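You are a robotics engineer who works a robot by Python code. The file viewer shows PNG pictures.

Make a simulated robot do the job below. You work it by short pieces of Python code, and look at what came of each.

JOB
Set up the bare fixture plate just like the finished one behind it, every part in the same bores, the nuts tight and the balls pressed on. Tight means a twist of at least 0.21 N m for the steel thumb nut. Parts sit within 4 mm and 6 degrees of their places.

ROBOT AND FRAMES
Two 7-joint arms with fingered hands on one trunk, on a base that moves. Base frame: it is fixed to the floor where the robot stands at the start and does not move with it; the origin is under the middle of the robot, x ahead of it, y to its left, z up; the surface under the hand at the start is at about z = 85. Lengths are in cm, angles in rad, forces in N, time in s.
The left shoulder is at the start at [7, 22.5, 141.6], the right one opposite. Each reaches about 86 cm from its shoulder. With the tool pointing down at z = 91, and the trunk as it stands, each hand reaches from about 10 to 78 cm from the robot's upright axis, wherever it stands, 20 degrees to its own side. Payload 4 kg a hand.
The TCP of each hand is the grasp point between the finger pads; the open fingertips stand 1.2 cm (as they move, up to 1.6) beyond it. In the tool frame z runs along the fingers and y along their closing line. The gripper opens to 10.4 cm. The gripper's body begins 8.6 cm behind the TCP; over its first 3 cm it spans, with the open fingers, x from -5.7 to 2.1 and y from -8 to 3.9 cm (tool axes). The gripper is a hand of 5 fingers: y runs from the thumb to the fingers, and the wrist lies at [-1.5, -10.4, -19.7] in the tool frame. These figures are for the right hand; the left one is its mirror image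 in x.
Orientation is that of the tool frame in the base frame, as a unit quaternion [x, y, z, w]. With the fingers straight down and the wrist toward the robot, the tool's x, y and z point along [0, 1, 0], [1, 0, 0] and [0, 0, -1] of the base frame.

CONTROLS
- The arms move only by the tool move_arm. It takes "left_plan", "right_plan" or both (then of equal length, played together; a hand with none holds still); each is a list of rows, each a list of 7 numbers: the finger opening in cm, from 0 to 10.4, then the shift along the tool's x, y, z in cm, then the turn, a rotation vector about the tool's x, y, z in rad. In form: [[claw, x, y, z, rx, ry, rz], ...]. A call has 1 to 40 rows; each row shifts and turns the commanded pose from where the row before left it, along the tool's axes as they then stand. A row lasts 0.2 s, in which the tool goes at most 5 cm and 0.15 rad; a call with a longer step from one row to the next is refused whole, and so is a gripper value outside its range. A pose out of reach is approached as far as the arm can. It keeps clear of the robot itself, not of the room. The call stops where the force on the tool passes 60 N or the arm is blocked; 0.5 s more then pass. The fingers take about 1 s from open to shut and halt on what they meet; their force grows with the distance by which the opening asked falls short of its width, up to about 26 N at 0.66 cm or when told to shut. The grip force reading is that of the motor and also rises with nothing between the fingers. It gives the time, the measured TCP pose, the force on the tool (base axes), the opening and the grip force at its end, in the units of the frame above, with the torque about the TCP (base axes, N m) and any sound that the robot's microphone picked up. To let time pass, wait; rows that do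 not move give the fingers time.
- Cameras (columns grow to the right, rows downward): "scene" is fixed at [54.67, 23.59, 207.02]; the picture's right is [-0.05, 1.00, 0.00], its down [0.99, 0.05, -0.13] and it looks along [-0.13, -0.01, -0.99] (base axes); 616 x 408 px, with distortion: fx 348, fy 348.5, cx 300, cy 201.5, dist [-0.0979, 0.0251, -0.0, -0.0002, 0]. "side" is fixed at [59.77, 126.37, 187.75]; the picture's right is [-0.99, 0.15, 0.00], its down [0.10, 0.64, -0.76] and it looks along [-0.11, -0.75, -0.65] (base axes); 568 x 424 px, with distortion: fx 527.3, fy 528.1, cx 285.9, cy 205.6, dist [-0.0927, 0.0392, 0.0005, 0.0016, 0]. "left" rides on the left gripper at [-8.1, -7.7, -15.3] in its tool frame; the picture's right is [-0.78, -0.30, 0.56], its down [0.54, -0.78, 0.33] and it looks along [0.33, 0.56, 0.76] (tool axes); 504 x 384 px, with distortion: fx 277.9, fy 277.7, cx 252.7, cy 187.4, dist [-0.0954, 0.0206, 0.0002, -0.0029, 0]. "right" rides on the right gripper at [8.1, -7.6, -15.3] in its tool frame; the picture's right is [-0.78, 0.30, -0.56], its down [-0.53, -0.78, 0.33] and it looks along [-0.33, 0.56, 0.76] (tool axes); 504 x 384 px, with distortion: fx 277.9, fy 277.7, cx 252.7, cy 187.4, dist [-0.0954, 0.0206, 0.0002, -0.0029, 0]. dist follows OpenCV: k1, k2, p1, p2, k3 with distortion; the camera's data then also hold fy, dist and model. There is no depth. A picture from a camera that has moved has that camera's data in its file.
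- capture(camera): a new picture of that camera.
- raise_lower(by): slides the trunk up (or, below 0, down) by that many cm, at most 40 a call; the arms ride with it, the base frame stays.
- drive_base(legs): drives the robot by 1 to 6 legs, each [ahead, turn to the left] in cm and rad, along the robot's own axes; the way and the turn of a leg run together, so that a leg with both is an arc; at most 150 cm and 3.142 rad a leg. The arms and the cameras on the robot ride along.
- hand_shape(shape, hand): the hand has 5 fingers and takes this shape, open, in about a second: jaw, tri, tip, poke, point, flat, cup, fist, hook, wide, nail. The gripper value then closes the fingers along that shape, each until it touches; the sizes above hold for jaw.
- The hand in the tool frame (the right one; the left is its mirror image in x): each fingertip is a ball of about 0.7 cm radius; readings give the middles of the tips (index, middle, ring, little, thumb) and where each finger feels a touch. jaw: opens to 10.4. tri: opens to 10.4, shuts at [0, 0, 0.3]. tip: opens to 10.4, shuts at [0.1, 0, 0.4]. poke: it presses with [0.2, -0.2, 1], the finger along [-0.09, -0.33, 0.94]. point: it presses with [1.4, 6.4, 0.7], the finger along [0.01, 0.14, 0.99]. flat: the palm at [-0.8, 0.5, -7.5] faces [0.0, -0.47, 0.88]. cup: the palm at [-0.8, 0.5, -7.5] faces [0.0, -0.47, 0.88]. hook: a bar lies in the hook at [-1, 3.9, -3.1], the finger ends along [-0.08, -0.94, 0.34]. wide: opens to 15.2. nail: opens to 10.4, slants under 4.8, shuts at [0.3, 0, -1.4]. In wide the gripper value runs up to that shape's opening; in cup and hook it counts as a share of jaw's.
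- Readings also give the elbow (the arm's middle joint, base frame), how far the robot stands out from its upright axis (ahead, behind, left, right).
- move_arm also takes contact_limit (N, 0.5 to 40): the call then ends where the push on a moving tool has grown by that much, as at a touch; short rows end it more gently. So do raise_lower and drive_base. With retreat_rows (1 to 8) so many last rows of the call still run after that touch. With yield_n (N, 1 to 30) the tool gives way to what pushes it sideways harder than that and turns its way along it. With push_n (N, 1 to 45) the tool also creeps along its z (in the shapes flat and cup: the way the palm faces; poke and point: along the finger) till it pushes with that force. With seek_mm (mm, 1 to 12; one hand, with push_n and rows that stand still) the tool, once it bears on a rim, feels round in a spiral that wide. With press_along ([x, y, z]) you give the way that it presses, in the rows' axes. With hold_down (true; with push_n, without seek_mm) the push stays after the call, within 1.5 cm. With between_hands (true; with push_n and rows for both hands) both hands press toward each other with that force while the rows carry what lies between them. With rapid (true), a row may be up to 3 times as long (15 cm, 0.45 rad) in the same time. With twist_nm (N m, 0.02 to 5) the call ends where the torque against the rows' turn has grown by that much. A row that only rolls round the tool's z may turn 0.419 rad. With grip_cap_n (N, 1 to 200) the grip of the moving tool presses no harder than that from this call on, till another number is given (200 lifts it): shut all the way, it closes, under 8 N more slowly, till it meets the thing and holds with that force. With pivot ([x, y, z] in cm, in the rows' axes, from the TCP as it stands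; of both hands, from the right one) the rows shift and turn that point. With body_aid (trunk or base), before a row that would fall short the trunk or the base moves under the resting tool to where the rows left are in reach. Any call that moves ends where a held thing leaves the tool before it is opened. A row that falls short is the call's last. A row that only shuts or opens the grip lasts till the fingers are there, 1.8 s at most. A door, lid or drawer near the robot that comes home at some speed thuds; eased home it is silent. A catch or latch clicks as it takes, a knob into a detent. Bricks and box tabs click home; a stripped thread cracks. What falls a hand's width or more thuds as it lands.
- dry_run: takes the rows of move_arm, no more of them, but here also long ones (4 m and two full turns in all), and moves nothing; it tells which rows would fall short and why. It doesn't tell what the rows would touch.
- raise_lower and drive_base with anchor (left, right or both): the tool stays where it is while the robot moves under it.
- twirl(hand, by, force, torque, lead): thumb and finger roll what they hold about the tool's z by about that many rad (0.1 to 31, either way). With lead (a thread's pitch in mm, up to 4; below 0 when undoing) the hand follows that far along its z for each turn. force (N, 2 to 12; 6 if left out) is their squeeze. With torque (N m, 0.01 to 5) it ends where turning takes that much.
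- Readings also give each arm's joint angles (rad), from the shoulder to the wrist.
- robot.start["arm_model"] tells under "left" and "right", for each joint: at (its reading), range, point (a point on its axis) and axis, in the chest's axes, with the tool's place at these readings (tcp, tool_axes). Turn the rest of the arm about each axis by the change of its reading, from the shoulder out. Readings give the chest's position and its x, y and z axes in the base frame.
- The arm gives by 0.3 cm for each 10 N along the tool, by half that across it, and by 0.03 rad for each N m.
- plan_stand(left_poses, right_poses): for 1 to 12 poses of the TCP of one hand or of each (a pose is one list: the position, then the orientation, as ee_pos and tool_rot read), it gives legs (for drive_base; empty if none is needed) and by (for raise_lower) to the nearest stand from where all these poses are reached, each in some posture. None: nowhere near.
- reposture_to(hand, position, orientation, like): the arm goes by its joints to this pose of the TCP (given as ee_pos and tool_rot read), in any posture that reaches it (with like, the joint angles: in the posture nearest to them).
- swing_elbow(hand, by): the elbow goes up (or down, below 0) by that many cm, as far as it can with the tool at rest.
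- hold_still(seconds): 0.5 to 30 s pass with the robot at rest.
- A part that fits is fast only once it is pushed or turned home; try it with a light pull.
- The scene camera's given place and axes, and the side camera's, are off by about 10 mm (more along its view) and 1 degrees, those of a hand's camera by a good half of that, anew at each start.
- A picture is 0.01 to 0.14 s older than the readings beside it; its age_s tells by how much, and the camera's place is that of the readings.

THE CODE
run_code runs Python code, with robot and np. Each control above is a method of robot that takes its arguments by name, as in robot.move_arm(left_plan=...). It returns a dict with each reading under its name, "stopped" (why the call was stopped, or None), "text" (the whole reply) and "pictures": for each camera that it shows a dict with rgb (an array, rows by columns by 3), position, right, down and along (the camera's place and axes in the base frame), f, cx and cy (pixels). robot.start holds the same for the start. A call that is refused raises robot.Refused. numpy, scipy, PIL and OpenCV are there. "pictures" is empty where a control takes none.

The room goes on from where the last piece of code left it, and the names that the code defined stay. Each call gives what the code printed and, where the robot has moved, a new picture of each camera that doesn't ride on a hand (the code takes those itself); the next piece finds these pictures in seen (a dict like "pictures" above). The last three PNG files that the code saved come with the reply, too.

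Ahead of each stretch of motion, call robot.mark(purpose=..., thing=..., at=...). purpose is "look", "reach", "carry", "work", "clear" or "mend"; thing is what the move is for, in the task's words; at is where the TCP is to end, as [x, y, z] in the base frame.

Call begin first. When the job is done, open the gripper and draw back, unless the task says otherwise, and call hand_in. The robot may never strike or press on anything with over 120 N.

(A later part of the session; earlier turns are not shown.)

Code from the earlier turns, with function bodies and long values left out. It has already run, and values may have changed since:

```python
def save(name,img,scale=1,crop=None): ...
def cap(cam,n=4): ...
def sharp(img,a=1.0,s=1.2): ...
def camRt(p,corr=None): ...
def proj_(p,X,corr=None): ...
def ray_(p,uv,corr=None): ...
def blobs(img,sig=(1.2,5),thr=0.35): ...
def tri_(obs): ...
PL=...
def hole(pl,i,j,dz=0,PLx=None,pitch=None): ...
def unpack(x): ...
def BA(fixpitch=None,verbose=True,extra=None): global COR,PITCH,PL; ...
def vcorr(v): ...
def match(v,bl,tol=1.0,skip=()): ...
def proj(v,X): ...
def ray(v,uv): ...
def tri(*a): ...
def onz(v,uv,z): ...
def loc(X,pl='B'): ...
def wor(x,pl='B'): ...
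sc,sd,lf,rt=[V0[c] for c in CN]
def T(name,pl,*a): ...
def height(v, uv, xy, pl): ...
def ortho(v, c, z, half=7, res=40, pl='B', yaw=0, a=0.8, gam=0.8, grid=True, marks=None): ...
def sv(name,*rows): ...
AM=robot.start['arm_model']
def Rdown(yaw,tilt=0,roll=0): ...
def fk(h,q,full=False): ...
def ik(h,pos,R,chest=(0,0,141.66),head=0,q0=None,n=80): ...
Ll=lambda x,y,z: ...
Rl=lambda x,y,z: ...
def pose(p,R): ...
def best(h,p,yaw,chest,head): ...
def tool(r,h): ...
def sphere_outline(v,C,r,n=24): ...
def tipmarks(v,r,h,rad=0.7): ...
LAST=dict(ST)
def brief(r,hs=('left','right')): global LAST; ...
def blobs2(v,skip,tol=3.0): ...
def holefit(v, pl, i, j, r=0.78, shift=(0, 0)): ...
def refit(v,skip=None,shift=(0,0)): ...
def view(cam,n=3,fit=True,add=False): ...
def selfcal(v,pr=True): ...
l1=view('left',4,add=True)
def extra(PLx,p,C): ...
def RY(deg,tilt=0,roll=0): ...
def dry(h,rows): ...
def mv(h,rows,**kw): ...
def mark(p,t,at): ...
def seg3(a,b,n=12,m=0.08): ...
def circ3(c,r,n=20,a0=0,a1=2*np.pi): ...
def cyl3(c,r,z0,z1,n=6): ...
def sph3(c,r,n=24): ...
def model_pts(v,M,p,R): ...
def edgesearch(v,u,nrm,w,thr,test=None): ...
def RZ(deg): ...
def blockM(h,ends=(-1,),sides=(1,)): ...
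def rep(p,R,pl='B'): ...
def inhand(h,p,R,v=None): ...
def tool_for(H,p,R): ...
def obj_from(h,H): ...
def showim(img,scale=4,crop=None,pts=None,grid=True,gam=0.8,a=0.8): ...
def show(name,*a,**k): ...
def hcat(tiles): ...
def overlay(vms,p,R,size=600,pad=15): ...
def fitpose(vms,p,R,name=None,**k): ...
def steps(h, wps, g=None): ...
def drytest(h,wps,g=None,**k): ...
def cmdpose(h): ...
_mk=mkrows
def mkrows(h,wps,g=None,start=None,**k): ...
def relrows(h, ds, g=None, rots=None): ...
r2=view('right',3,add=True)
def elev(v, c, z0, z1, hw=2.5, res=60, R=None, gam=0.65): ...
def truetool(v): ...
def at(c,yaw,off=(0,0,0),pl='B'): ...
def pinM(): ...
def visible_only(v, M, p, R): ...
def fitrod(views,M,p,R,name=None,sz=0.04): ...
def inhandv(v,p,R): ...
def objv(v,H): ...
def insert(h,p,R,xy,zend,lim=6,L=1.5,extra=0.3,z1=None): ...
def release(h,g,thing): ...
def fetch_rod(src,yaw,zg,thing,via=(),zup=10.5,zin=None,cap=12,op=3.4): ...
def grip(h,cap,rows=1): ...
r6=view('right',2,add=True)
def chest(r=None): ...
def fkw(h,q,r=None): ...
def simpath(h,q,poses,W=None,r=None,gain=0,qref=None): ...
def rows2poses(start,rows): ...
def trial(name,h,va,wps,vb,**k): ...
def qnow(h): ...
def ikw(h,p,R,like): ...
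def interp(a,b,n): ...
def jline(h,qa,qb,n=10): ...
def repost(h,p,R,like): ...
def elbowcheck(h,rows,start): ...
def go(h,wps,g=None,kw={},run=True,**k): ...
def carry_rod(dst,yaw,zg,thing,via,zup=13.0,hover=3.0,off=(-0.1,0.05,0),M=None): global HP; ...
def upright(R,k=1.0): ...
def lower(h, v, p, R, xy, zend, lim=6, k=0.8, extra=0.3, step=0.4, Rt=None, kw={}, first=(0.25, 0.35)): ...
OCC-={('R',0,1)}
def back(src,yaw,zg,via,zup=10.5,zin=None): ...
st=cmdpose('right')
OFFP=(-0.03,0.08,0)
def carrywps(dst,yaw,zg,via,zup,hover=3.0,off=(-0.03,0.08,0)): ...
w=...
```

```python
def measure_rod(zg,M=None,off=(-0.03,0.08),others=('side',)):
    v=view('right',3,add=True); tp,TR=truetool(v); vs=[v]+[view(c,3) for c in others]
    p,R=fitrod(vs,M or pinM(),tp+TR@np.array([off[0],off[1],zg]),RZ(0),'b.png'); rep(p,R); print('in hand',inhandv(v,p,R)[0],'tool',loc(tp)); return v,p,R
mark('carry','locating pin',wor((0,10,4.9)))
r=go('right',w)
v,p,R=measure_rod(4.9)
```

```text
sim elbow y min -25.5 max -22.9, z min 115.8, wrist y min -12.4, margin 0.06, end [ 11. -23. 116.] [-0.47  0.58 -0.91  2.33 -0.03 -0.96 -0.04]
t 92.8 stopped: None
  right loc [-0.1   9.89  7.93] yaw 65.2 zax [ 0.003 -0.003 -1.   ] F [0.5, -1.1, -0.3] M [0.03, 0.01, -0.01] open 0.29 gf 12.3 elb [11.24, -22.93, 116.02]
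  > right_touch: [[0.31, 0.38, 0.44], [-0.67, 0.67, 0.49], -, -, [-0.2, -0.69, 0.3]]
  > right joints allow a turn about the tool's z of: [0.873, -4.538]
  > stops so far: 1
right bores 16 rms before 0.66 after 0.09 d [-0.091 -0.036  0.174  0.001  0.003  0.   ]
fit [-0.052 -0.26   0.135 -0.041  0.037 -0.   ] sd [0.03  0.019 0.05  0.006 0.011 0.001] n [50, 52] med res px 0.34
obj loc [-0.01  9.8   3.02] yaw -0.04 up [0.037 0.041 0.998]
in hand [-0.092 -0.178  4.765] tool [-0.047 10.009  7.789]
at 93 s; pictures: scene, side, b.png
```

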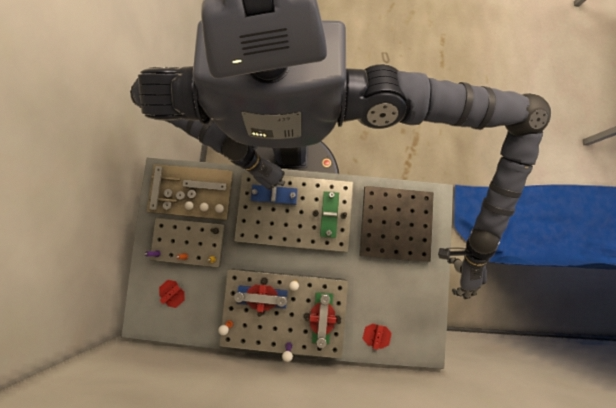

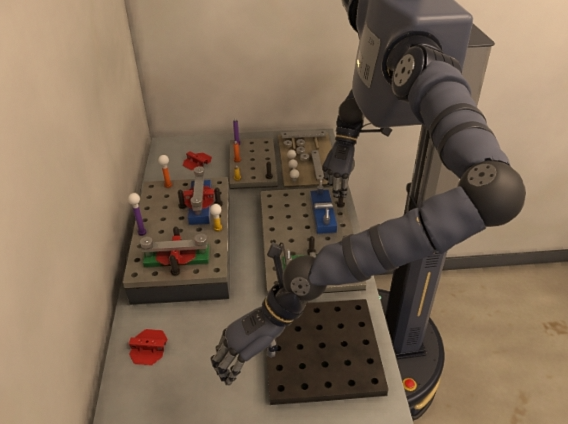

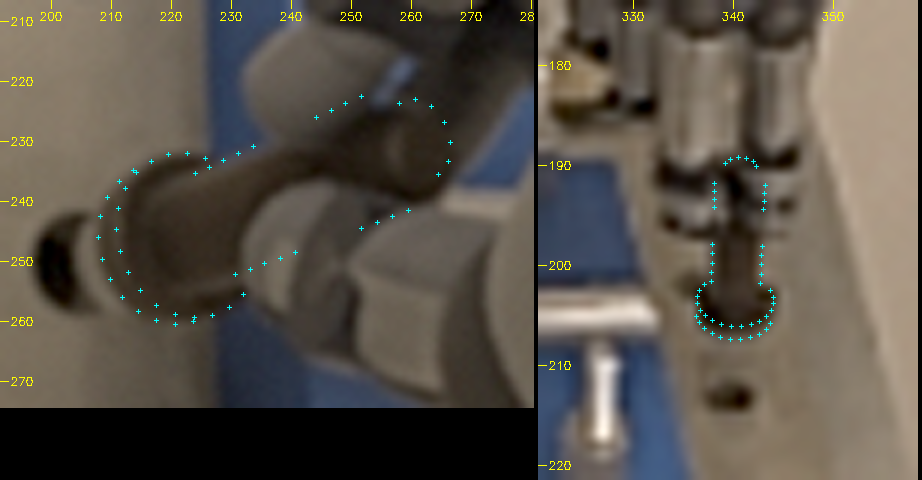

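```python
r=lower('right',v,p,R,(0,10),0,k=0.7)
v=view('right',3); s=view('side',3)
p,R=fitrod([v,s],pinM(),wor((0,10,0)),RZ(0),'b.png',sz=0.2); rep(p,R)
```

```text
shift [0.018 0.208]
t 95.4 stopped: stopped in row 9 (right hand): the force on the tool changed by as much as was asked; the commanded pose now lies on the row's line, as far along as the tool got
  right loc [-0.22 10.25  4.88] yaw 65.1 zax [ 0.027  0.026 -0.999] F [-0.4, -0.2, 1.5] M [-0.01, 0.02, 0.03] open 0.48 gf 12.7 elb [11.03, -23.3, 115.92]
  > right_touch: [[0.34, 0.33, 0.31], [-0.81, 0.7, 0.51], -, -, [-0.21, -0.67, 0.26]]
  > right joints allow a turn about the tool's z of: [0.873, -4.363]
  > stops so far: 1
  > stopped in row 9 (right hand): the force on the tool changed by as much as was asked; the commanded pose now lies on the row's line, as far along as the tool got
right bores 16 rms before 0.52 after 0.08 d [-0.044 -0.025  0.095  0.002  0.002 -0.   ]
fit [-0.008  0.018 -0.026 -0.03   0.045 -0.   ] sd [0.025 0.018 0.042 0.007 0.008 0.001] n [51, 52] med res px 0.26
obj loc [-0.01 10.02 -0.03] yaw -0.04 up [0.045 0.03  0.999]
at 95 s; pictures: scene, side, b.png
```

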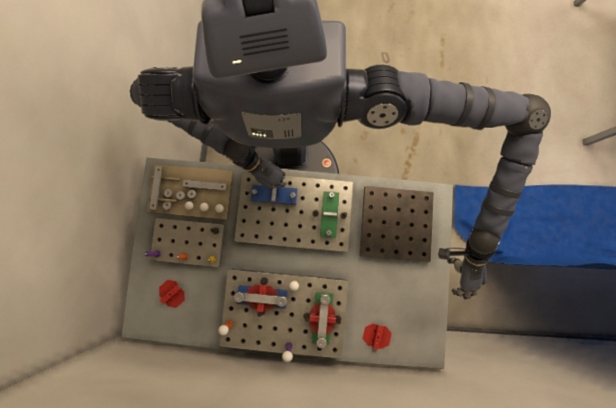

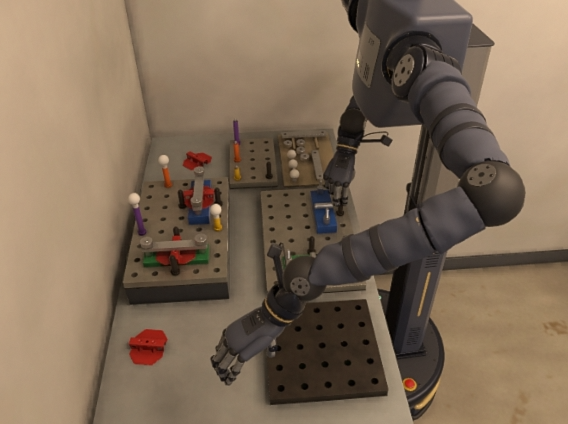

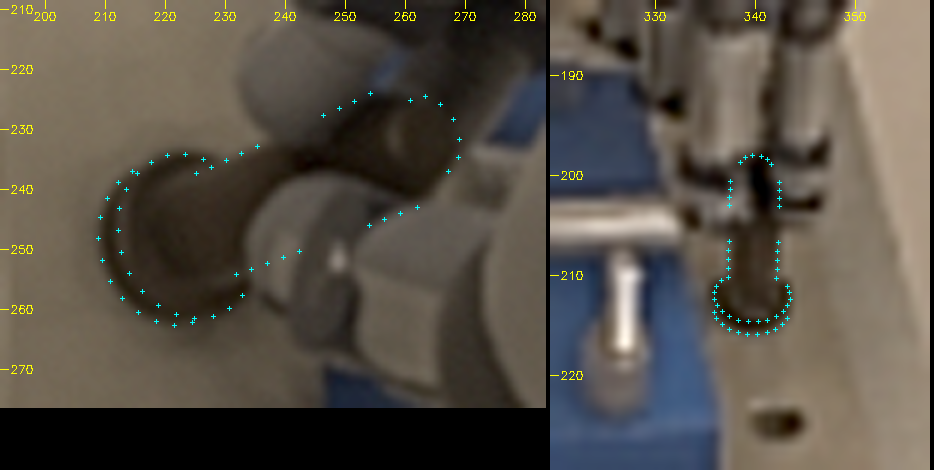

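```python
release('right',3.0,'locating pin')
OCC|={('B',0,2)}; OCC-={('R',0,3)}
w=back((0,20),5,4.65,[],zup=10.0,zin=9.0); mark('reach','locating pin',w[-1][0])
r=go('right',w,3.4); print(tool(LAST,'right')[0]-w[-1][0])
grip('right',12); zg=loc(tool(LAST,'right')[0])[2]
w=carrywps((10,10),45,zg,[(wor((13.5,5,9.3)),RY(35))],9.0); w[-2]=(w[-2][0]-[0,0,0.8],)+w[-2][1:]
mark('carry','locating pin',wor((10,10,zg)))
r=go('right',w)
v,p,R=measure_rod(zg)
```

```text
t 96.9 stopped: None
  right loc [-0.2  10.11  4.89] yaw 65.1 zax [ 0.027  0.026 -0.999] F [-0.4, 0.1, -1.1] M [-0.03, 0.02, -0.01] open 2.93 gf 0.1 elb [10.63, -23.34, 115.92]
  > left_mean force: [-0.03, -0.05, -0.26]
  > right_mean force: [-0.08, 0.03, 0.55]
  > right joints allow a turn about the tool's z of: [0.873, -4.363]
  > stops so far: 1
  sim elbow y min -25.3 max -21.9, z min 115.4, wrist y min -8.4, margin 0.10, end [ 10. -22. 115.] [-0.51  0.51 -0.24  2.15 -0.02 -0.93  0.56]
t 100.0 stopped: None
  right loc [19.32 -9.44  4.7 ] yaw 5.0 zax [ 0.  0. -1.] F [-0.2, 0.2, 0.0] M [0.0, 0.01, -0.04] open 3.33 gf 0.1 elb [9.89, -21.65, 115.36]
  > right joints allow a turn about the tool's z of: [0.873, -5.061]
  > stops so far: 1
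[-0.095  0.037  0.043]
t 101.5 stopped: None
  right loc [19.31 -9.48  4.69] yaw 5.0 zax [ 0.003  0.    -1.   ] F [0.5, -0.8, 0.0] M [-0.03, -0.03, -0.01] open 0.88 gf 7.7 elb [9.89, -21.65, 115.36]
  > left_mean force: [0.02, -0.1, 0.01]
  > right_mean force: [0.35, -0.21, 0.04]
  > right_touch: [[0.51, 0.56, 0.38], [-0.49, 0.58, 0.66], -, -, [-0.01, -0.76, 0.18]]
  > right joints allow a turn about the tool's z of: [0.873, -5.061]
  > stops so far: 1
[[0.89, 0.86, 0.38], [-0.83, 0.87, 0.34], [-2.47, -0.72, -5.82], [-3.62, -0.82, -6.35], [0.03, -1.36, 0.24]]
  sim elbow y min -22.6 max -18.6, z min 112.5, wrist y min -8.5, margin 0.19, end [ 14. -19. 113.] [-0.35  0.43 -0.78  2.25 -0.07 -1.06  0.17]
t 104.4 stopped: None
  right loc [ 9.91 10.    7.79] yaw 45.0 zax [-0.002 -0.004 -1.   ] F [-0.5, 0.4, -1.2] M [0.01, 0.01, 0.0] open 0.76 gf 12.2 elb [13.61, -18.38, 112.48]
  > right_touch: [[0.53, 0.41, 0.35], [-0.61, 0.52, 0.42], -, -, [0.1, -0.65, 0.22]]
  > right joints allow a turn about the tool's z of: [0.873, -4.887]
  > stops so far: 1
right bores 15 rms before 0.48 after 0.14 d [-0.071 -0.046  0.107 -0.     0.002 -0.001]
fit [-0.22  -0.047  0.079 -0.007  0.039  0.   ] sd [0.03  0.017 0.055 0.006 0.009 0.001] n [49, 53] med res px 0.39
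obj loc [ 9.81 10.03  3.09] yaw -0.01 up [0.039 0.007 0.999]
in hand [ 0.092 -0.109  4.612] tool [ 9.954 10.062  7.701]
at 104 s; pictures: scene, side, b.png
```

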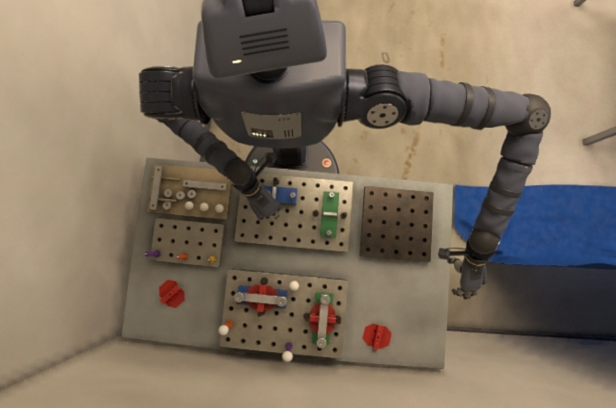

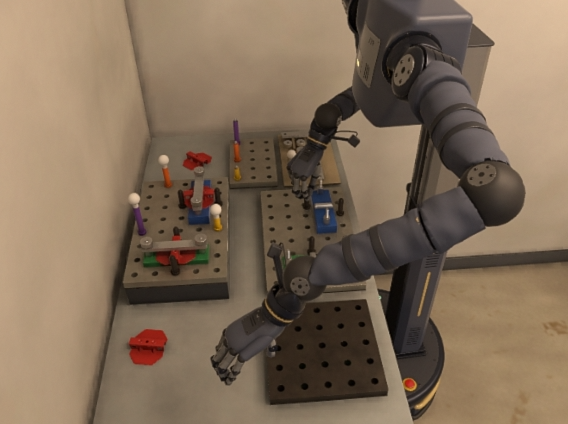

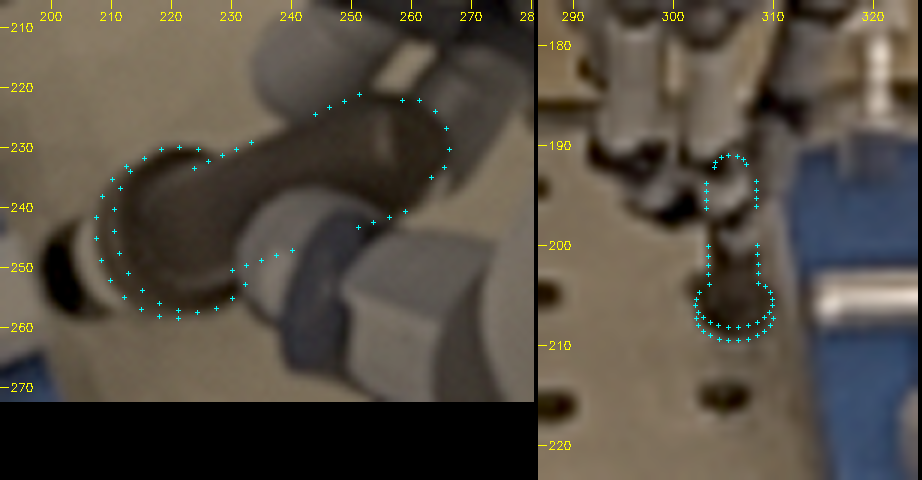

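```python
r=lower('right',v,p,R,(10,10),0,k=0.5)
v=view('right',3); s=view('side',3)
p,R=fitrod([v,s],pinM(),wor((10,10,0)),RZ(0),'b.png',sz=0.2); rep(p,R)
sv('a.png',[ortho(r2,(43.1,-23.16),-0.1,(6,6),50),ortho(r6,(43.1,-23.16),-0.1,(6,6),50)])
show('c.png',r2['p']['rgb'],12,(232,62,304,140))
```

```text
shift [ 0.203 -0.025]
t 107.0 stopped: stopped in row 9 (right hand): the force on the tool changed by as much as was asked; the commanded pose now lies on the row's line, as far along as the tool got
  right loc [ 9.96 10.02  4.61] yaw 45.0 zax [ 0.021  0.002 -1.   ] F [0.7, -0.1, 0.0] M [0.01, -0.03, 0.0] open 0.81 gf 11.9 elb [13.13, -18.51, 112.61]
  > right_touch: [[0.53, 0.52, 0.47], [-0.59, 0.52, 0.52], -, -, [0.01, -0.72, 0.24]]
  > right joints allow a turn about the tool's z of: [0.873, -4.887]
  > stops so far: 1
  > stopped in row 9 (right hand): the force on the tool changed by as much as was asked; the commanded pose now lies on the row's line, as far along as the tool got
right bores 7 rms before 0.87 after 0.07 d [-0.012  0.018  0.157  0.001  0.001  0.   ]
fit [ 0.062  0.067 -0.055  0.005  0.019 -0.   ] sd [0.036 0.019 0.052 0.006 0.012 0.001] n [39, 52] med res px 0.35
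obj loc [10.06 10.07 -0.06] yaw 0.00 up [ 0.019 -0.005  1.   ]
at 107 s; pictures: scene, side, b.png, a.png, c.png
```

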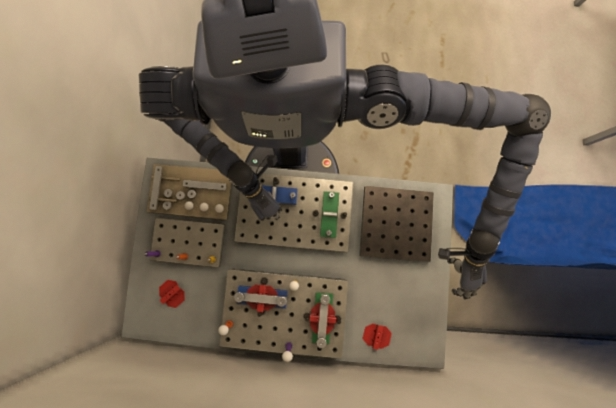

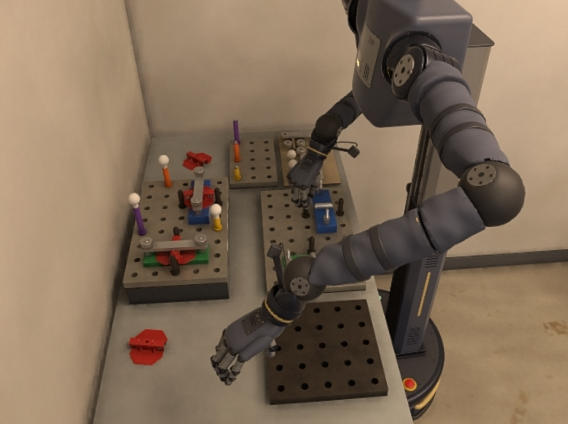

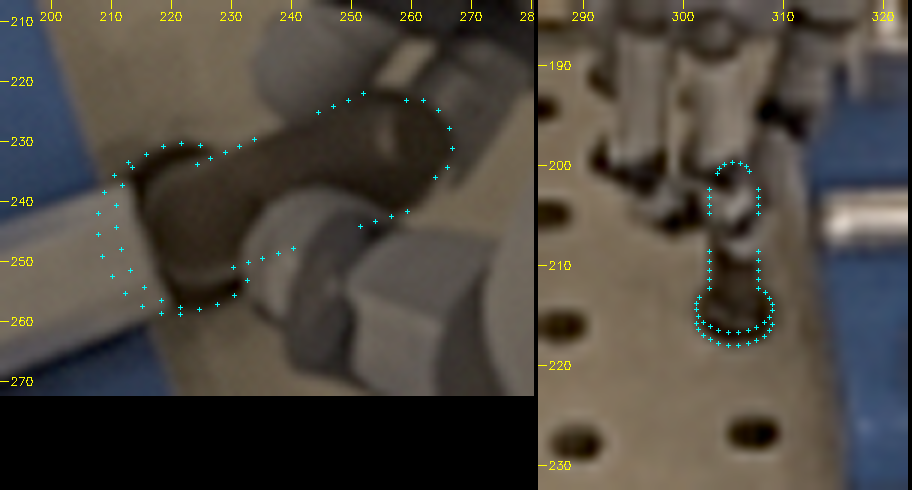

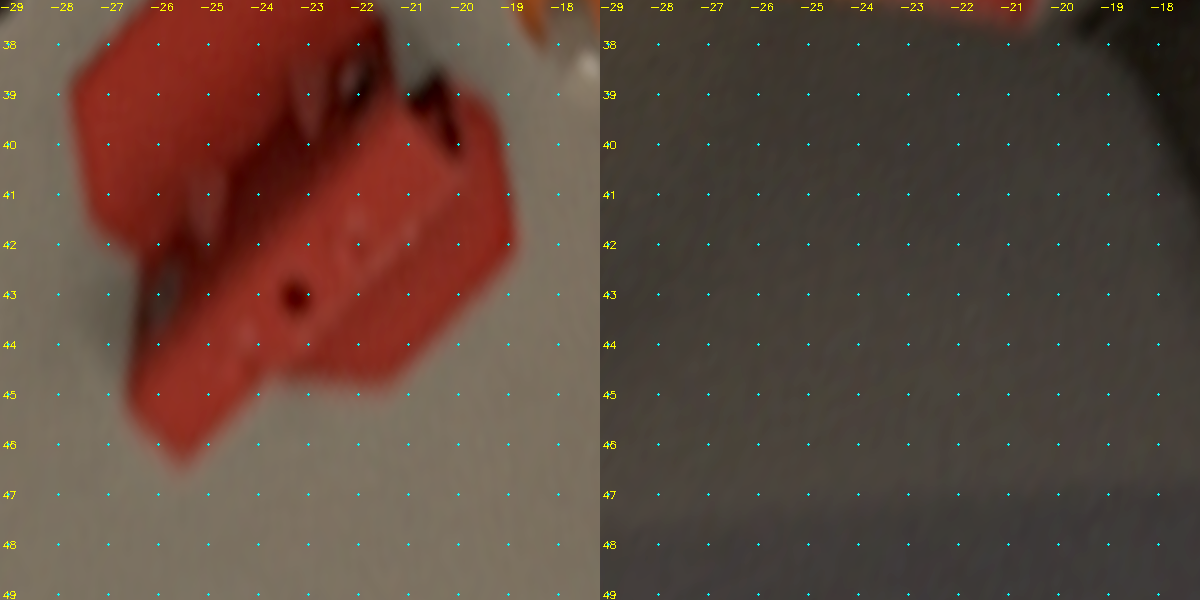

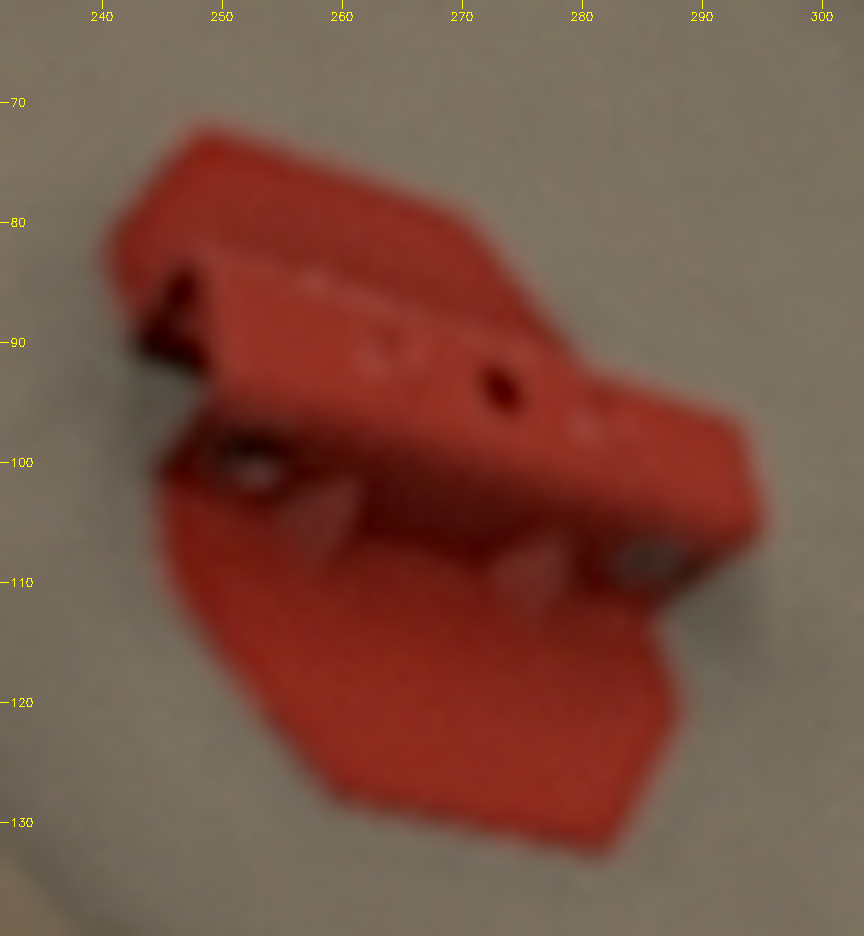

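```python
release('right',3.0,'locating pin')
OCC|={('B',2,2)}; OCC-={('R',0,4)}
def wpM(parts='all'):
    # origin: under the rib's middle on the wings' underside; x along the rib
    M=[]
    for s in(1,-1):
        M+=seg3((-4.1,s*0.95,1.9),(4.1,s*0.95,1.9),12)+seg3((s*4.1,-0.95,1.9),(s*4.1,0.95,1.9),5,.15)
        for e in (1,-1):
            M+=seg3((e*3.75,s*2.3,.1),(e*1.9,s*4.75,.1),8)+seg3((e*3.75,s*1.3,.1),(e*3.75,s*2.3,.1),3,.2)
        M+=seg3((-1.9,s*4.75,.1),(1.9,s*4.75,.1),10)
    return M
pR,RR=fitpose([(rt,wpM()),(r2,wpM()),(sc,wpM())],wor((43.1,-23.2,-2)),RZ(-41.7),sig=(.3,.3,.03,.003,.003,.05),ws=(3,2,1.5),name='a.png'); rep(pR,RR)
pL,RL=fitpose([(l1,wpM()),(sd,wpM()),(sc,wpM())],wor((50.75,50.35,-2)),RZ(-8),sig=(.3,.3,.03,.003,.003,.05),ws=(3,2,1.5),name='b.png'); rep(pL,RL)
st=cmdpose('right'); tp,TR=st
w=[(tp+[0,0,5.5],TR,3),(wor((43.1,-23.2,11)),RY(48.5)),(wor((43.1,-23.2,3)),RY(48.5),2.5)]
rows=_mk('right',w,4.2,start=st); elbowcheck('right',rows,st); print(robot.dry_run(right_plan=rows)['text'])
o=simpath('right',qnow('right'),rows2poses(st,rows))
ps=interp(w[-1][:2],(wor((43.1,-23.2,-0.5)),RY(48.5)),2)+interp((wor((43.1,-23.2,-0.5)),RY(48.5)),w[1],3)+interp(w[1],(wor((5,10,10)),RY(90)),14)+interp((wor((5,10,10)),RY(90)),(wor((5,10,4.3)),RY(90)),3)
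for (q,e),pp in zip(simpath('right',o[-1][0],ps),ps): print(loc(pp[0]).round(0),e.round(0),q.round(2))
```

```text
t 108.5 stopped: None
  right loc [10.14  9.97  4.51] yaw 45.0 zax [ 0.021  0.002 -1.   ] F [0.8, 0.4, 0.7] M [-0.01, 0.03, 0.01] open 3.02 gf 0.1 elb [13.13, -18.51, 112.61]
  > left_mean force: [-0.04, -0.02, -0.21]
  > right_mean force: [0.08, 0.15, 0.64]
  > right joints allow a turn about the tool's z of: [0.873, -4.887]
  > stops so far: 1
fit [ 0.109 -0.031 -0.221  0.01  -0.021 -0.032] sd [0.028 0.019 0.029 0.005 0.006 0.007] n [98, 91, 98] med res px 0.24
obj loc [ 43.16 -23.3   -2.22] yaw -43.56 up [-0.022  0.007  1.   ]
fit [ 0.036 -0.005 -0.127 -0.002 -0.067 -0.022] sd [0.024 0.016 0.031 0.004 0.013 0.008] n [97, 95, 98] med res px 0.32
obj loc [50.79 50.34 -2.13] yaw -9.24 up [-0.066  0.012  0.998]
  sim elbow y min -32.4 max -18.8, z min 112.7, wrist y min -30.1, margin 0.20, end [ 36. -27. 120.] [ 0.47  0.73 -0.51  0.99  1.48 -0.91 -1.13]
every row is in reach
right fingertips at the last pose, as now bent (base frame): [[72.3, -19.4, 89.8], [73.6, -20.7, 89.8], [72.6, -23.9, 95.9], [73.5, -24.8, 96.4], [69.9, -23.3, 89.9]]
[ 43. -23.   1.] [ 36. -26. 119.] [ 0.48  0.69 -0.51  0.91  1.5  -0.9  -1.19]
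[ 43. -23.  -0.] [ 37. -25. 119.] [ 0.49  0.65 -0.51  0.82  1.51 -0.89 -1.27]
[ 43. -23.   3.] [ 36. -27. 120.] [ 0.47  0.74 -0.52  1.    1.48 -0.91 -1.12]
[ 43. -23.   7.] [ 35. -29. 121.] [ 0.46  0.81 -0.51  1.14  1.47 -0.95 -1.  ]
[ 43. -23.  11.] [ 34. -30. 123.] [ 0.47  0.87 -0.51  1.25  1.46 -0.99 -0.9 ]
[ 40. -21.  11.] [ 33. -31. 123.] [ 0.39  0.91 -0.51  1.39  1.45 -0.97 -0.85]
[ 38. -18.  11.] [ 31. -32. 123.] [ 0.32  0.94 -0.51  1.52  1.44 -0.94 -0.81]
[ 35. -16.  11.] [ 30. -33. 123.] [ 0.25  0.97 -0.52  1.63  1.41 -0.91 -0.77]
[ 32. -14.  11.] [ 28. -33. 123.] [ 0.2   0.99 -0.54  1.74  1.37 -0.89 -0.72]
[ 29. -11.  11.] [ 28. -33. 124.] [ 0.16  1.   -0.56  1.84  1.32 -0.87 -0.68]
[27. -9. 11.] [ 27. -33. 123.] [ 0.12  1.   -0.58  1.93  1.25 -0.86 -0.63]
[24. -7. 10.] [ 26. -33. 123.] [ 0.09  0.99 -0.61  2.01  1.18 -0.86 -0.59]
[21. -4. 10.] [ 26. -33. 122.] [ 0.06  0.97 -0.65  2.08  1.1  -0.88 -0.54]
[19. -2. 10.] [ 25. -32. 121.] [ 0.04  0.94 -0.68  2.14  1.01 -0.9  -0.51]
[16.  1. 10.] [ 25. -31. 120.] [ 0.02  0.9  -0.73  2.2   0.92 -0.93 -0.47]
[13.  3. 10.] [ 24. -30. 119.] [ 0.    0.85 -0.78  2.24  0.83 -0.97 -0.45]
[10.  5. 10.] [ 24. -28. 117.] [-0.02  0.79 -0.84  2.27  0.74 -1.02 -0.43]
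[ 8.  8. 10.] [ 23. -27. 116.] [-0.03  0.72 -0.9   2.3   0.65 -1.06 -0.42]
[ 5. 10. 10.] [ 23. -25. 114.] [-0.05  0.65 -0.97  2.31  0.56 -1.11 -0.42]
[ 5. 10.  8.] [ 22. -25. 114.] [-0.06  0.65 -0.98  2.25  0.55 -1.06 -0.45]
[ 5. 10.  6.] [ 22. -25. 114.] [-0.07  0.65 -0.99  2.19  0.55 -1.   -0.48]
[ 5. 10.  4.] [ 22. -24. 114.] [-0.08  0.64 -1.    2.13  0.56 -0.95 -0.51]
at 109 s; pictures: scene, side, a.png, b.png
```

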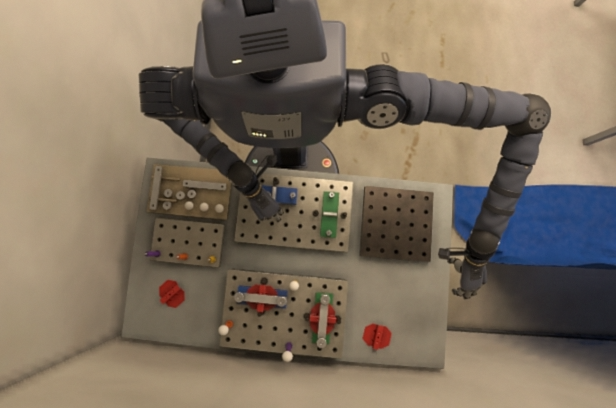

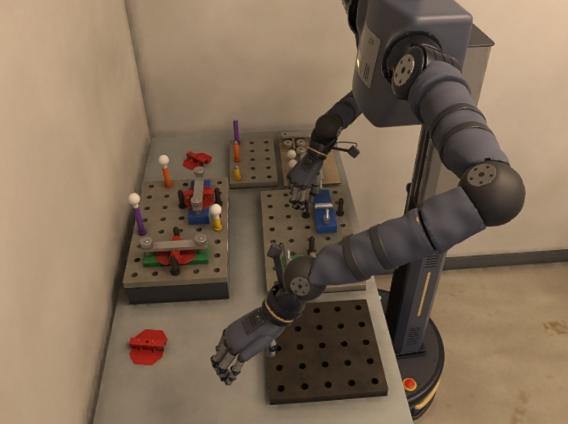

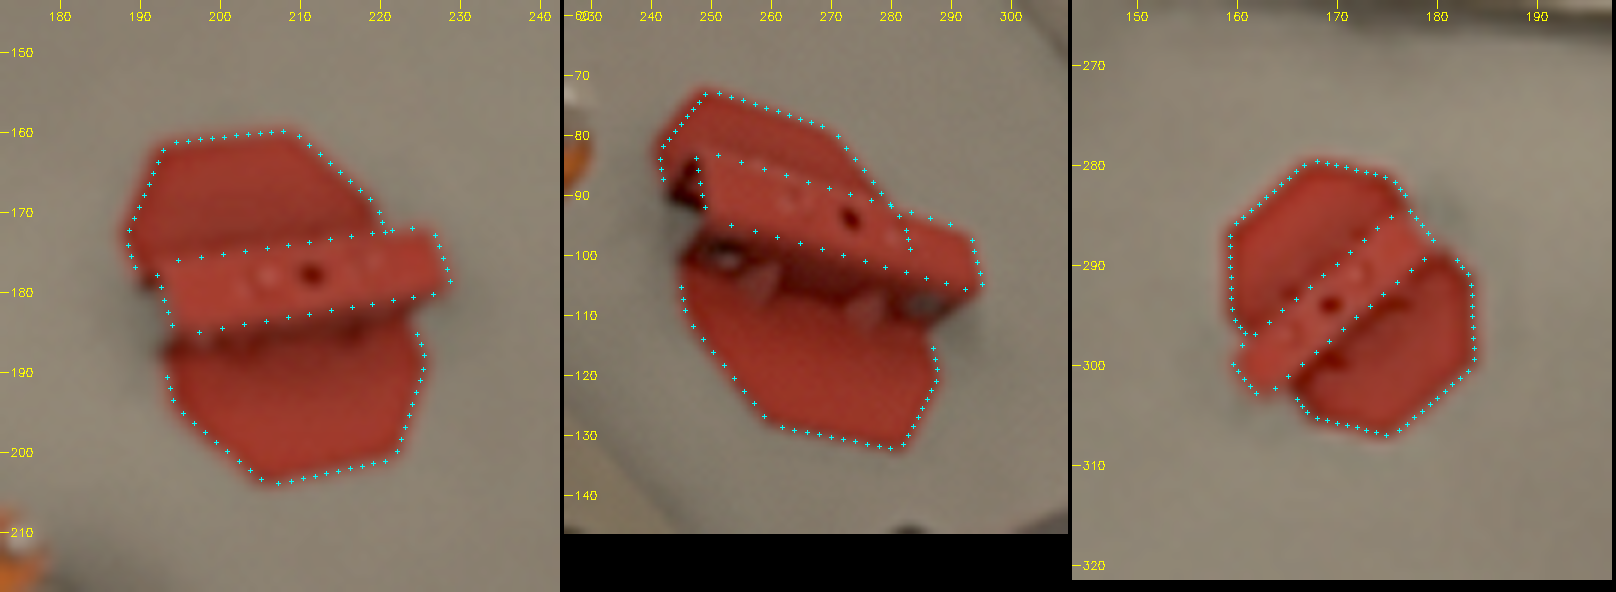

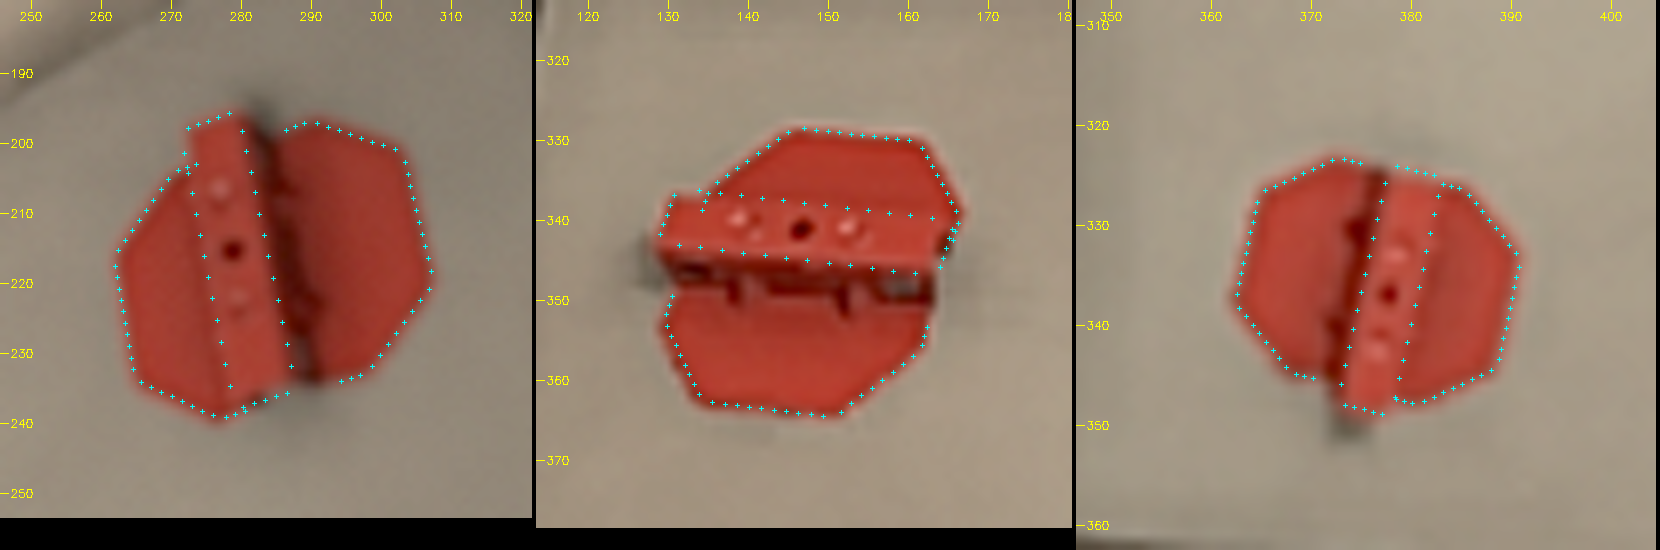

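```python
def swivel(h,q,amt,n=20):
    q=np.array(q,float); P=fkw(h,q)[:2]; prev=None
    for i in range(n):
        tp,TR,pts,axs=fkw(h,q); J=np.vstack([np.cross(axs,tp-pts).T/30,axs.T]); nv=np.linalg.svd(J)[2][-1]
        if prev is None:
            if fkw(h,q+1e-3*nv)[2][3][2]<pts[3][2]: nv=-nv   # positive = elbow up
        elif nv@prev<0: nv=-nv
        prev=nv; q=simpath(h,q+nv*amt/n,[P])[-1][0]
    return q
def jl(h,qa,qb,n=10):
    for s in np.linspace(0,1,n+1):
        tp,TR,pts,_=fkw(h,qa+(qb-qa)*s); print('  %.1f'%s,'tcp',loc(tp).round(1),'tilt %.0f'%np.degrees(np.arccos(min(1,-TR[2,2]))),'elbow',pts[3].round(1),'wrist',pts[5].round(1))
def pathsum(h,q,wps,start=None):
    st=start or fkw(h,q)[:2]; o=simpath(h,q,rows2poses(st,_mk(h,wps,start=st))); E=np.array([e for _,e in o]); lo,hi=np.array(AM[h]['range']).T
    print('   elbow y %.1f..%.1f zmin %.1f margin %.2f end'%(E[:,1].min(),E[:,1].max(),E[:,2].min(),min(np.minimum(a-lo,hi-a).min() for a,_ in o)),E[-1].round(0),o[-1][0].round(2)); return o[-1][0]
qa=pathsum('right',qnow('right'),[(wor((10.1,10,10)),RY(45))])
qh=pathsum('right',qa,[(wor((43.16,-23.3,9)),RY(46.5))])
for amt in (-0.5,-0.8,-1.1):
    qb=swivel('right',qh,amt); print(amt,qb.round(2),fkw('right',qb)[2][3].round(0)); jl('right',qa,qb,5)
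    q=pathsum('right',qb,[(wor((43.16,-23.3,-0.6)),RY(46.5))]); q=pathsum('right',q,[(wor((43.16,-23.3,10)),RY(46.5)),(wor((5,10,10)),RY(90)),(wor((5,10,4.3)),RY(90))])
```

```text
elbow y -18.7..-18.4 zmin 112.4 margin 0.20 end [ 14. -18. 112.] [-0.34  0.43 -0.78  2.32 -0.06 -1.14  0.17]
   elbow y -31.8..-19.2 zmin 112.5 margin 0.20 end [ 34. -30. 122.] [ 0.45  0.84 -0.49  1.21  1.44 -0.96 -0.91]
-0.5 [ 0.37  0.66 -0.16  1.21  1.19 -1.15 -0.97] [ 34. -26. 118.]
  0.0 tcp [10.1 10.  10. ] tilt 0 elbow [ 14.  -18.4 112.4] wrist [ 33.5   5.3 116.9]
  0.2 tcp [15.9  3.9  3.9] tilt 10 elbow [ 18.5 -20.  112.1] wrist [ 40.8   1.6 112.2]
  0.4 tcp [22.7 -3.2  0.9] tilt 15 elbow [ 22.9 -21.5 112.5] wrist [ 48.7  -4.3 109.8]
  0.6 tcp [ 29.8 -10.4   1. ] tilt 16 elbow [ 27.1 -23.  113.7] wrist [ 55.9 -12.1 110. ]
  0.8 tcp [ 36.7 -17.1   3.8] tilt 10 elbow [ 30.9 -24.5 115.6] wrist [ 61.5 -20.9 112.3]
  1.0 tcp [ 43.2 -23.3   9. ] tilt 0 elbow [ 34.1 -25.9 118. ] wrist [ 64.9 -30.  115.9]
   elbow y -25.5..-22.3 zmin 116.6 margin 0.80 end [ 37. -22. 117.] [ 0.43  0.54 -0.18  0.84  1.22 -1.   -1.26]
   elbow y -27.2..-19.8 zmin 112.6 margin 0.22 end [ 15. -20. 113.] [-0.3   0.47 -0.72  2.13  0.56 -1.1  -0.78]
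-0.8 [ 0.36  0.54  0.03  1.21  1.04 -1.26 -1.03] [ 35. -23. 116.]
  0.0 tcp [10.1 10.  10. ] tilt 0 elbow [ 14.  -18.4 112.4] wrist [ 33.5   5.3 116.9]
  0.2 tcp [17.3  3.1  4.3] tilt 11 elbow [ 18.4 -19.3 111.8] wrist [ 41.5   1.4 112.6]
  0.4 tcp [24.7 -4.6  1.8] tilt 17 elbow [ 22.8 -20.2 111.9] wrist [ 49.8  -4.8 110.7]
  0.6 tcp [ 31.6 -11.9   2.1] tilt 17 elbow [ 27.1 -21.1 112.7] wrist [ 56.9 -12.7 111.2]
  0.8 tcp [ 37.7 -18.2   4.7] tilt 11 elbow [ 31.  -22.1 114.1] wrist [ 62.1 -21.4 113.2]
  1.0 tcp [ 43.2 -23.3   9. ] tilt 0 elbow [ 34.6 -23.  116. ] wrist [ 64.9 -30.  115.9]
   elbow y -22.6..-20.4 zmin 115.5 margin 0.77 end [ 37. -20. 116.] [ 0.42  0.46  0.01  0.84  1.06 -1.07 -1.3 ]
   elbow y -23.2..-15.7 zmin 112.1 margin 0.22 end [ 11. -16. 112.] [-0.42  0.33 -0.56  2.13  0.54 -1.2  -0.95]
-1.1 [ 0.37  0.42  0.21  1.2   0.88 -1.37 -1.1 ] [ 36. -20. 115.]
  0.0 tcp [10.1 10.  10. ] tilt 0 elbow [ 14.  -18.4 112.4] wrist [ 33.5   5.3 116.9]
  0.2 tcp [18.8  2.3  4.8] tilt 12 elbow [ 18.5 -18.6 111.5] wrist [ 42.3   1.2 113.1]
  0.4 tcp [26.9 -6.1  2.9] tilt 19 elbow [ 23.  -18.9 111.3] wrist [ 50.9  -5.3 111.8]
  0.6 tcp [ 33.5 -13.7   3.5] tilt 19 elbow [ 27.5 -19.2 111.8] wrist [ 58.  -13.4 112.6]
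  0.8 tcp [ 38.7 -19.5   5.7] tilt 12 elbow [ 31.7 -19.4 112.9] wrist [ 62.6 -22.  114.3]
  1.0 tcp [ 43.2 -23.3   9. ] tilt 0 elbow [ 35.6 -19.7 114.6] wrist [ 64.9 -30.  115.9]
   elbow y -19.5..-18.3 zmin 114.4 margin 0.67 end [ 37. -18. 115.] [ 0.43  0.38  0.2   0.84  0.9  -1.14 -1.35]
   elbow y -19.6..-10.3 zmin 110.1 margin 0.22 end [  8. -10. 112.] [-0.51  0.15 -0.42  2.13  0.5  -1.3  -1.14]
at 109 s; pictures: none, as the robot has not moved
```

```python
tp,TR=st
for ym in (25,10,0):
    w=[(tp+[0,0,5.0],TR,3),(wor((27,-7,9.5)),RY(ym)),(wor((42,-22,7)),RY(ym+15)),(wor((43.16,-23.3,2.5)),RY(46.5),2.5)]
    q=pathsum('right',qnow('right'),w,st)
    q=pathsum('right',q,[(wor((43.16,-23.3,-0.6)),RY(46.5))])
    q=pathsum('right',q,[(wor((43.16,-23.3,3)),RY(46.5)),(wor((40,-19,9)),RY(ym+15)),(wor((27,-7,10)),RY(ym+10)),(wor((7,9,11)),RY(85)),(wor((5,10,8)),RY(90))])
```

```text
elbow y -30.4..-18.8 zmin 112.7 margin 0.21 end [ 36. -27. 120.] [ 0.45  0.71 -0.49  0.98  1.45 -0.9  -1.1 ]
   elbow y -25.0..-25.0 zmin 118.7 margin 0.80 end [ 37. -25. 119.] [ 0.48  0.65 -0.48  0.84  1.48 -0.87 -1.23]
   elbow y -31.8..-25.5 zmin 115.1 margin 0.19 end [ 24. -26. 115.] [ 0.01  0.69 -1.07  2.25  0.55 -1.01 -0.38]
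   elbow y -28.6..-18.8 zmin 112.7 margin 0.21 end [ 36. -26. 119.] [ 0.44  0.69 -0.43  0.98  1.41 -0.92 -1.11]
   elbow y -24.6..-24.6 zmin 118.3 margin 0.80 end [ 37. -25. 118.] [ 0.47  0.63 -0.43  0.84  1.44 -0.89 -1.23]
   elbow y -30.4..-25.4 zmin 115.3 margin 0.19 end [ 25. -26. 115.] [ 0.03  0.69 -1.08  2.25  0.54 -1.01 -0.36]
   elbow y -27.4..-18.4 zmin 111.7 margin 0.21 end [ 36. -26. 119.] [ 0.43  0.68 -0.39  0.98  1.38 -0.94 -1.11]
   elbow y -24.2..-24.2 zmin 118.0 margin 0.80 end [ 37. -24. 118.] [ 0.46  0.62 -0.39  0.84  1.4  -0.91 -1.23]
   elbow y -29.0..-25.0 zmin 114.9 margin 0.18 end [ 24. -26. 115.] [ 0.02  0.69 -1.08  2.25  0.55 -1.01 -0.37]
at 109 s; pictures: none, as the robot has not moved
```

```python
WALL=-31
mark('reach','red workpiece',wor((43.16,-23.3,-0.6)))
w=[(tp+[0,0,5.2],TR,3),(wor((27,-7,9.8)),RY(8)),(wor((42,-22,7.5)),RY(25)),(wor((43.16,-23.3,4)),RY(42),2.5),(wor((43.16,-23.3,2.3)),RY(46.5),1.5)]
r=go('right',w,4.0)
v=view('right',4); vw=v
show('a.png',v['p']['rgb'],5,(120,120,330,350))
pR,RR=fitpose([(v,wpM()),(rt,wpM()),(r2,wpM())],pR,RZ(-43.5),sig=(.3,.3,.1,.003,.003,.05),ws=(4,2,1.5),name='b.png'); rep(pR,RR)
```

```text
sim elbow y min -28.6 max -18.8, z min 112.7, wrist y min -30.0, margin 0.20, end [ 36. -26. 119.] [ 0.44  0.68 -0.42  0.97  1.4  -0.93 -1.12]
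t 112.6 stopped: None
  right loc [ 43.08 -23.34   2.17] yaw 46.4 zax [ 0.001  0.002 -1.   ] F [0.4, -0.6, -1.0] M [-0.01, -0.03, 0.01] open 3.92 gf 0.0 elb [35.42, -25.73, 118.34]
  > right joints allow a turn about the tool's z of: [2.967, -0.524]
  > stops so far: 1
right bores 0
fit [-0.218 -0.067  0.185  0.024 -0.002  0.   ] sd [0.02  0.016 0.028 0.005 0.004 0.005] n [70, 98, 96] med res px 0.42
obj loc [ 42.96 -23.19  -2.04] yaw -43.49 up [-0.018 -0.016  1.   ]
at 113 s; pictures: scene, side, a.png, b.png
```

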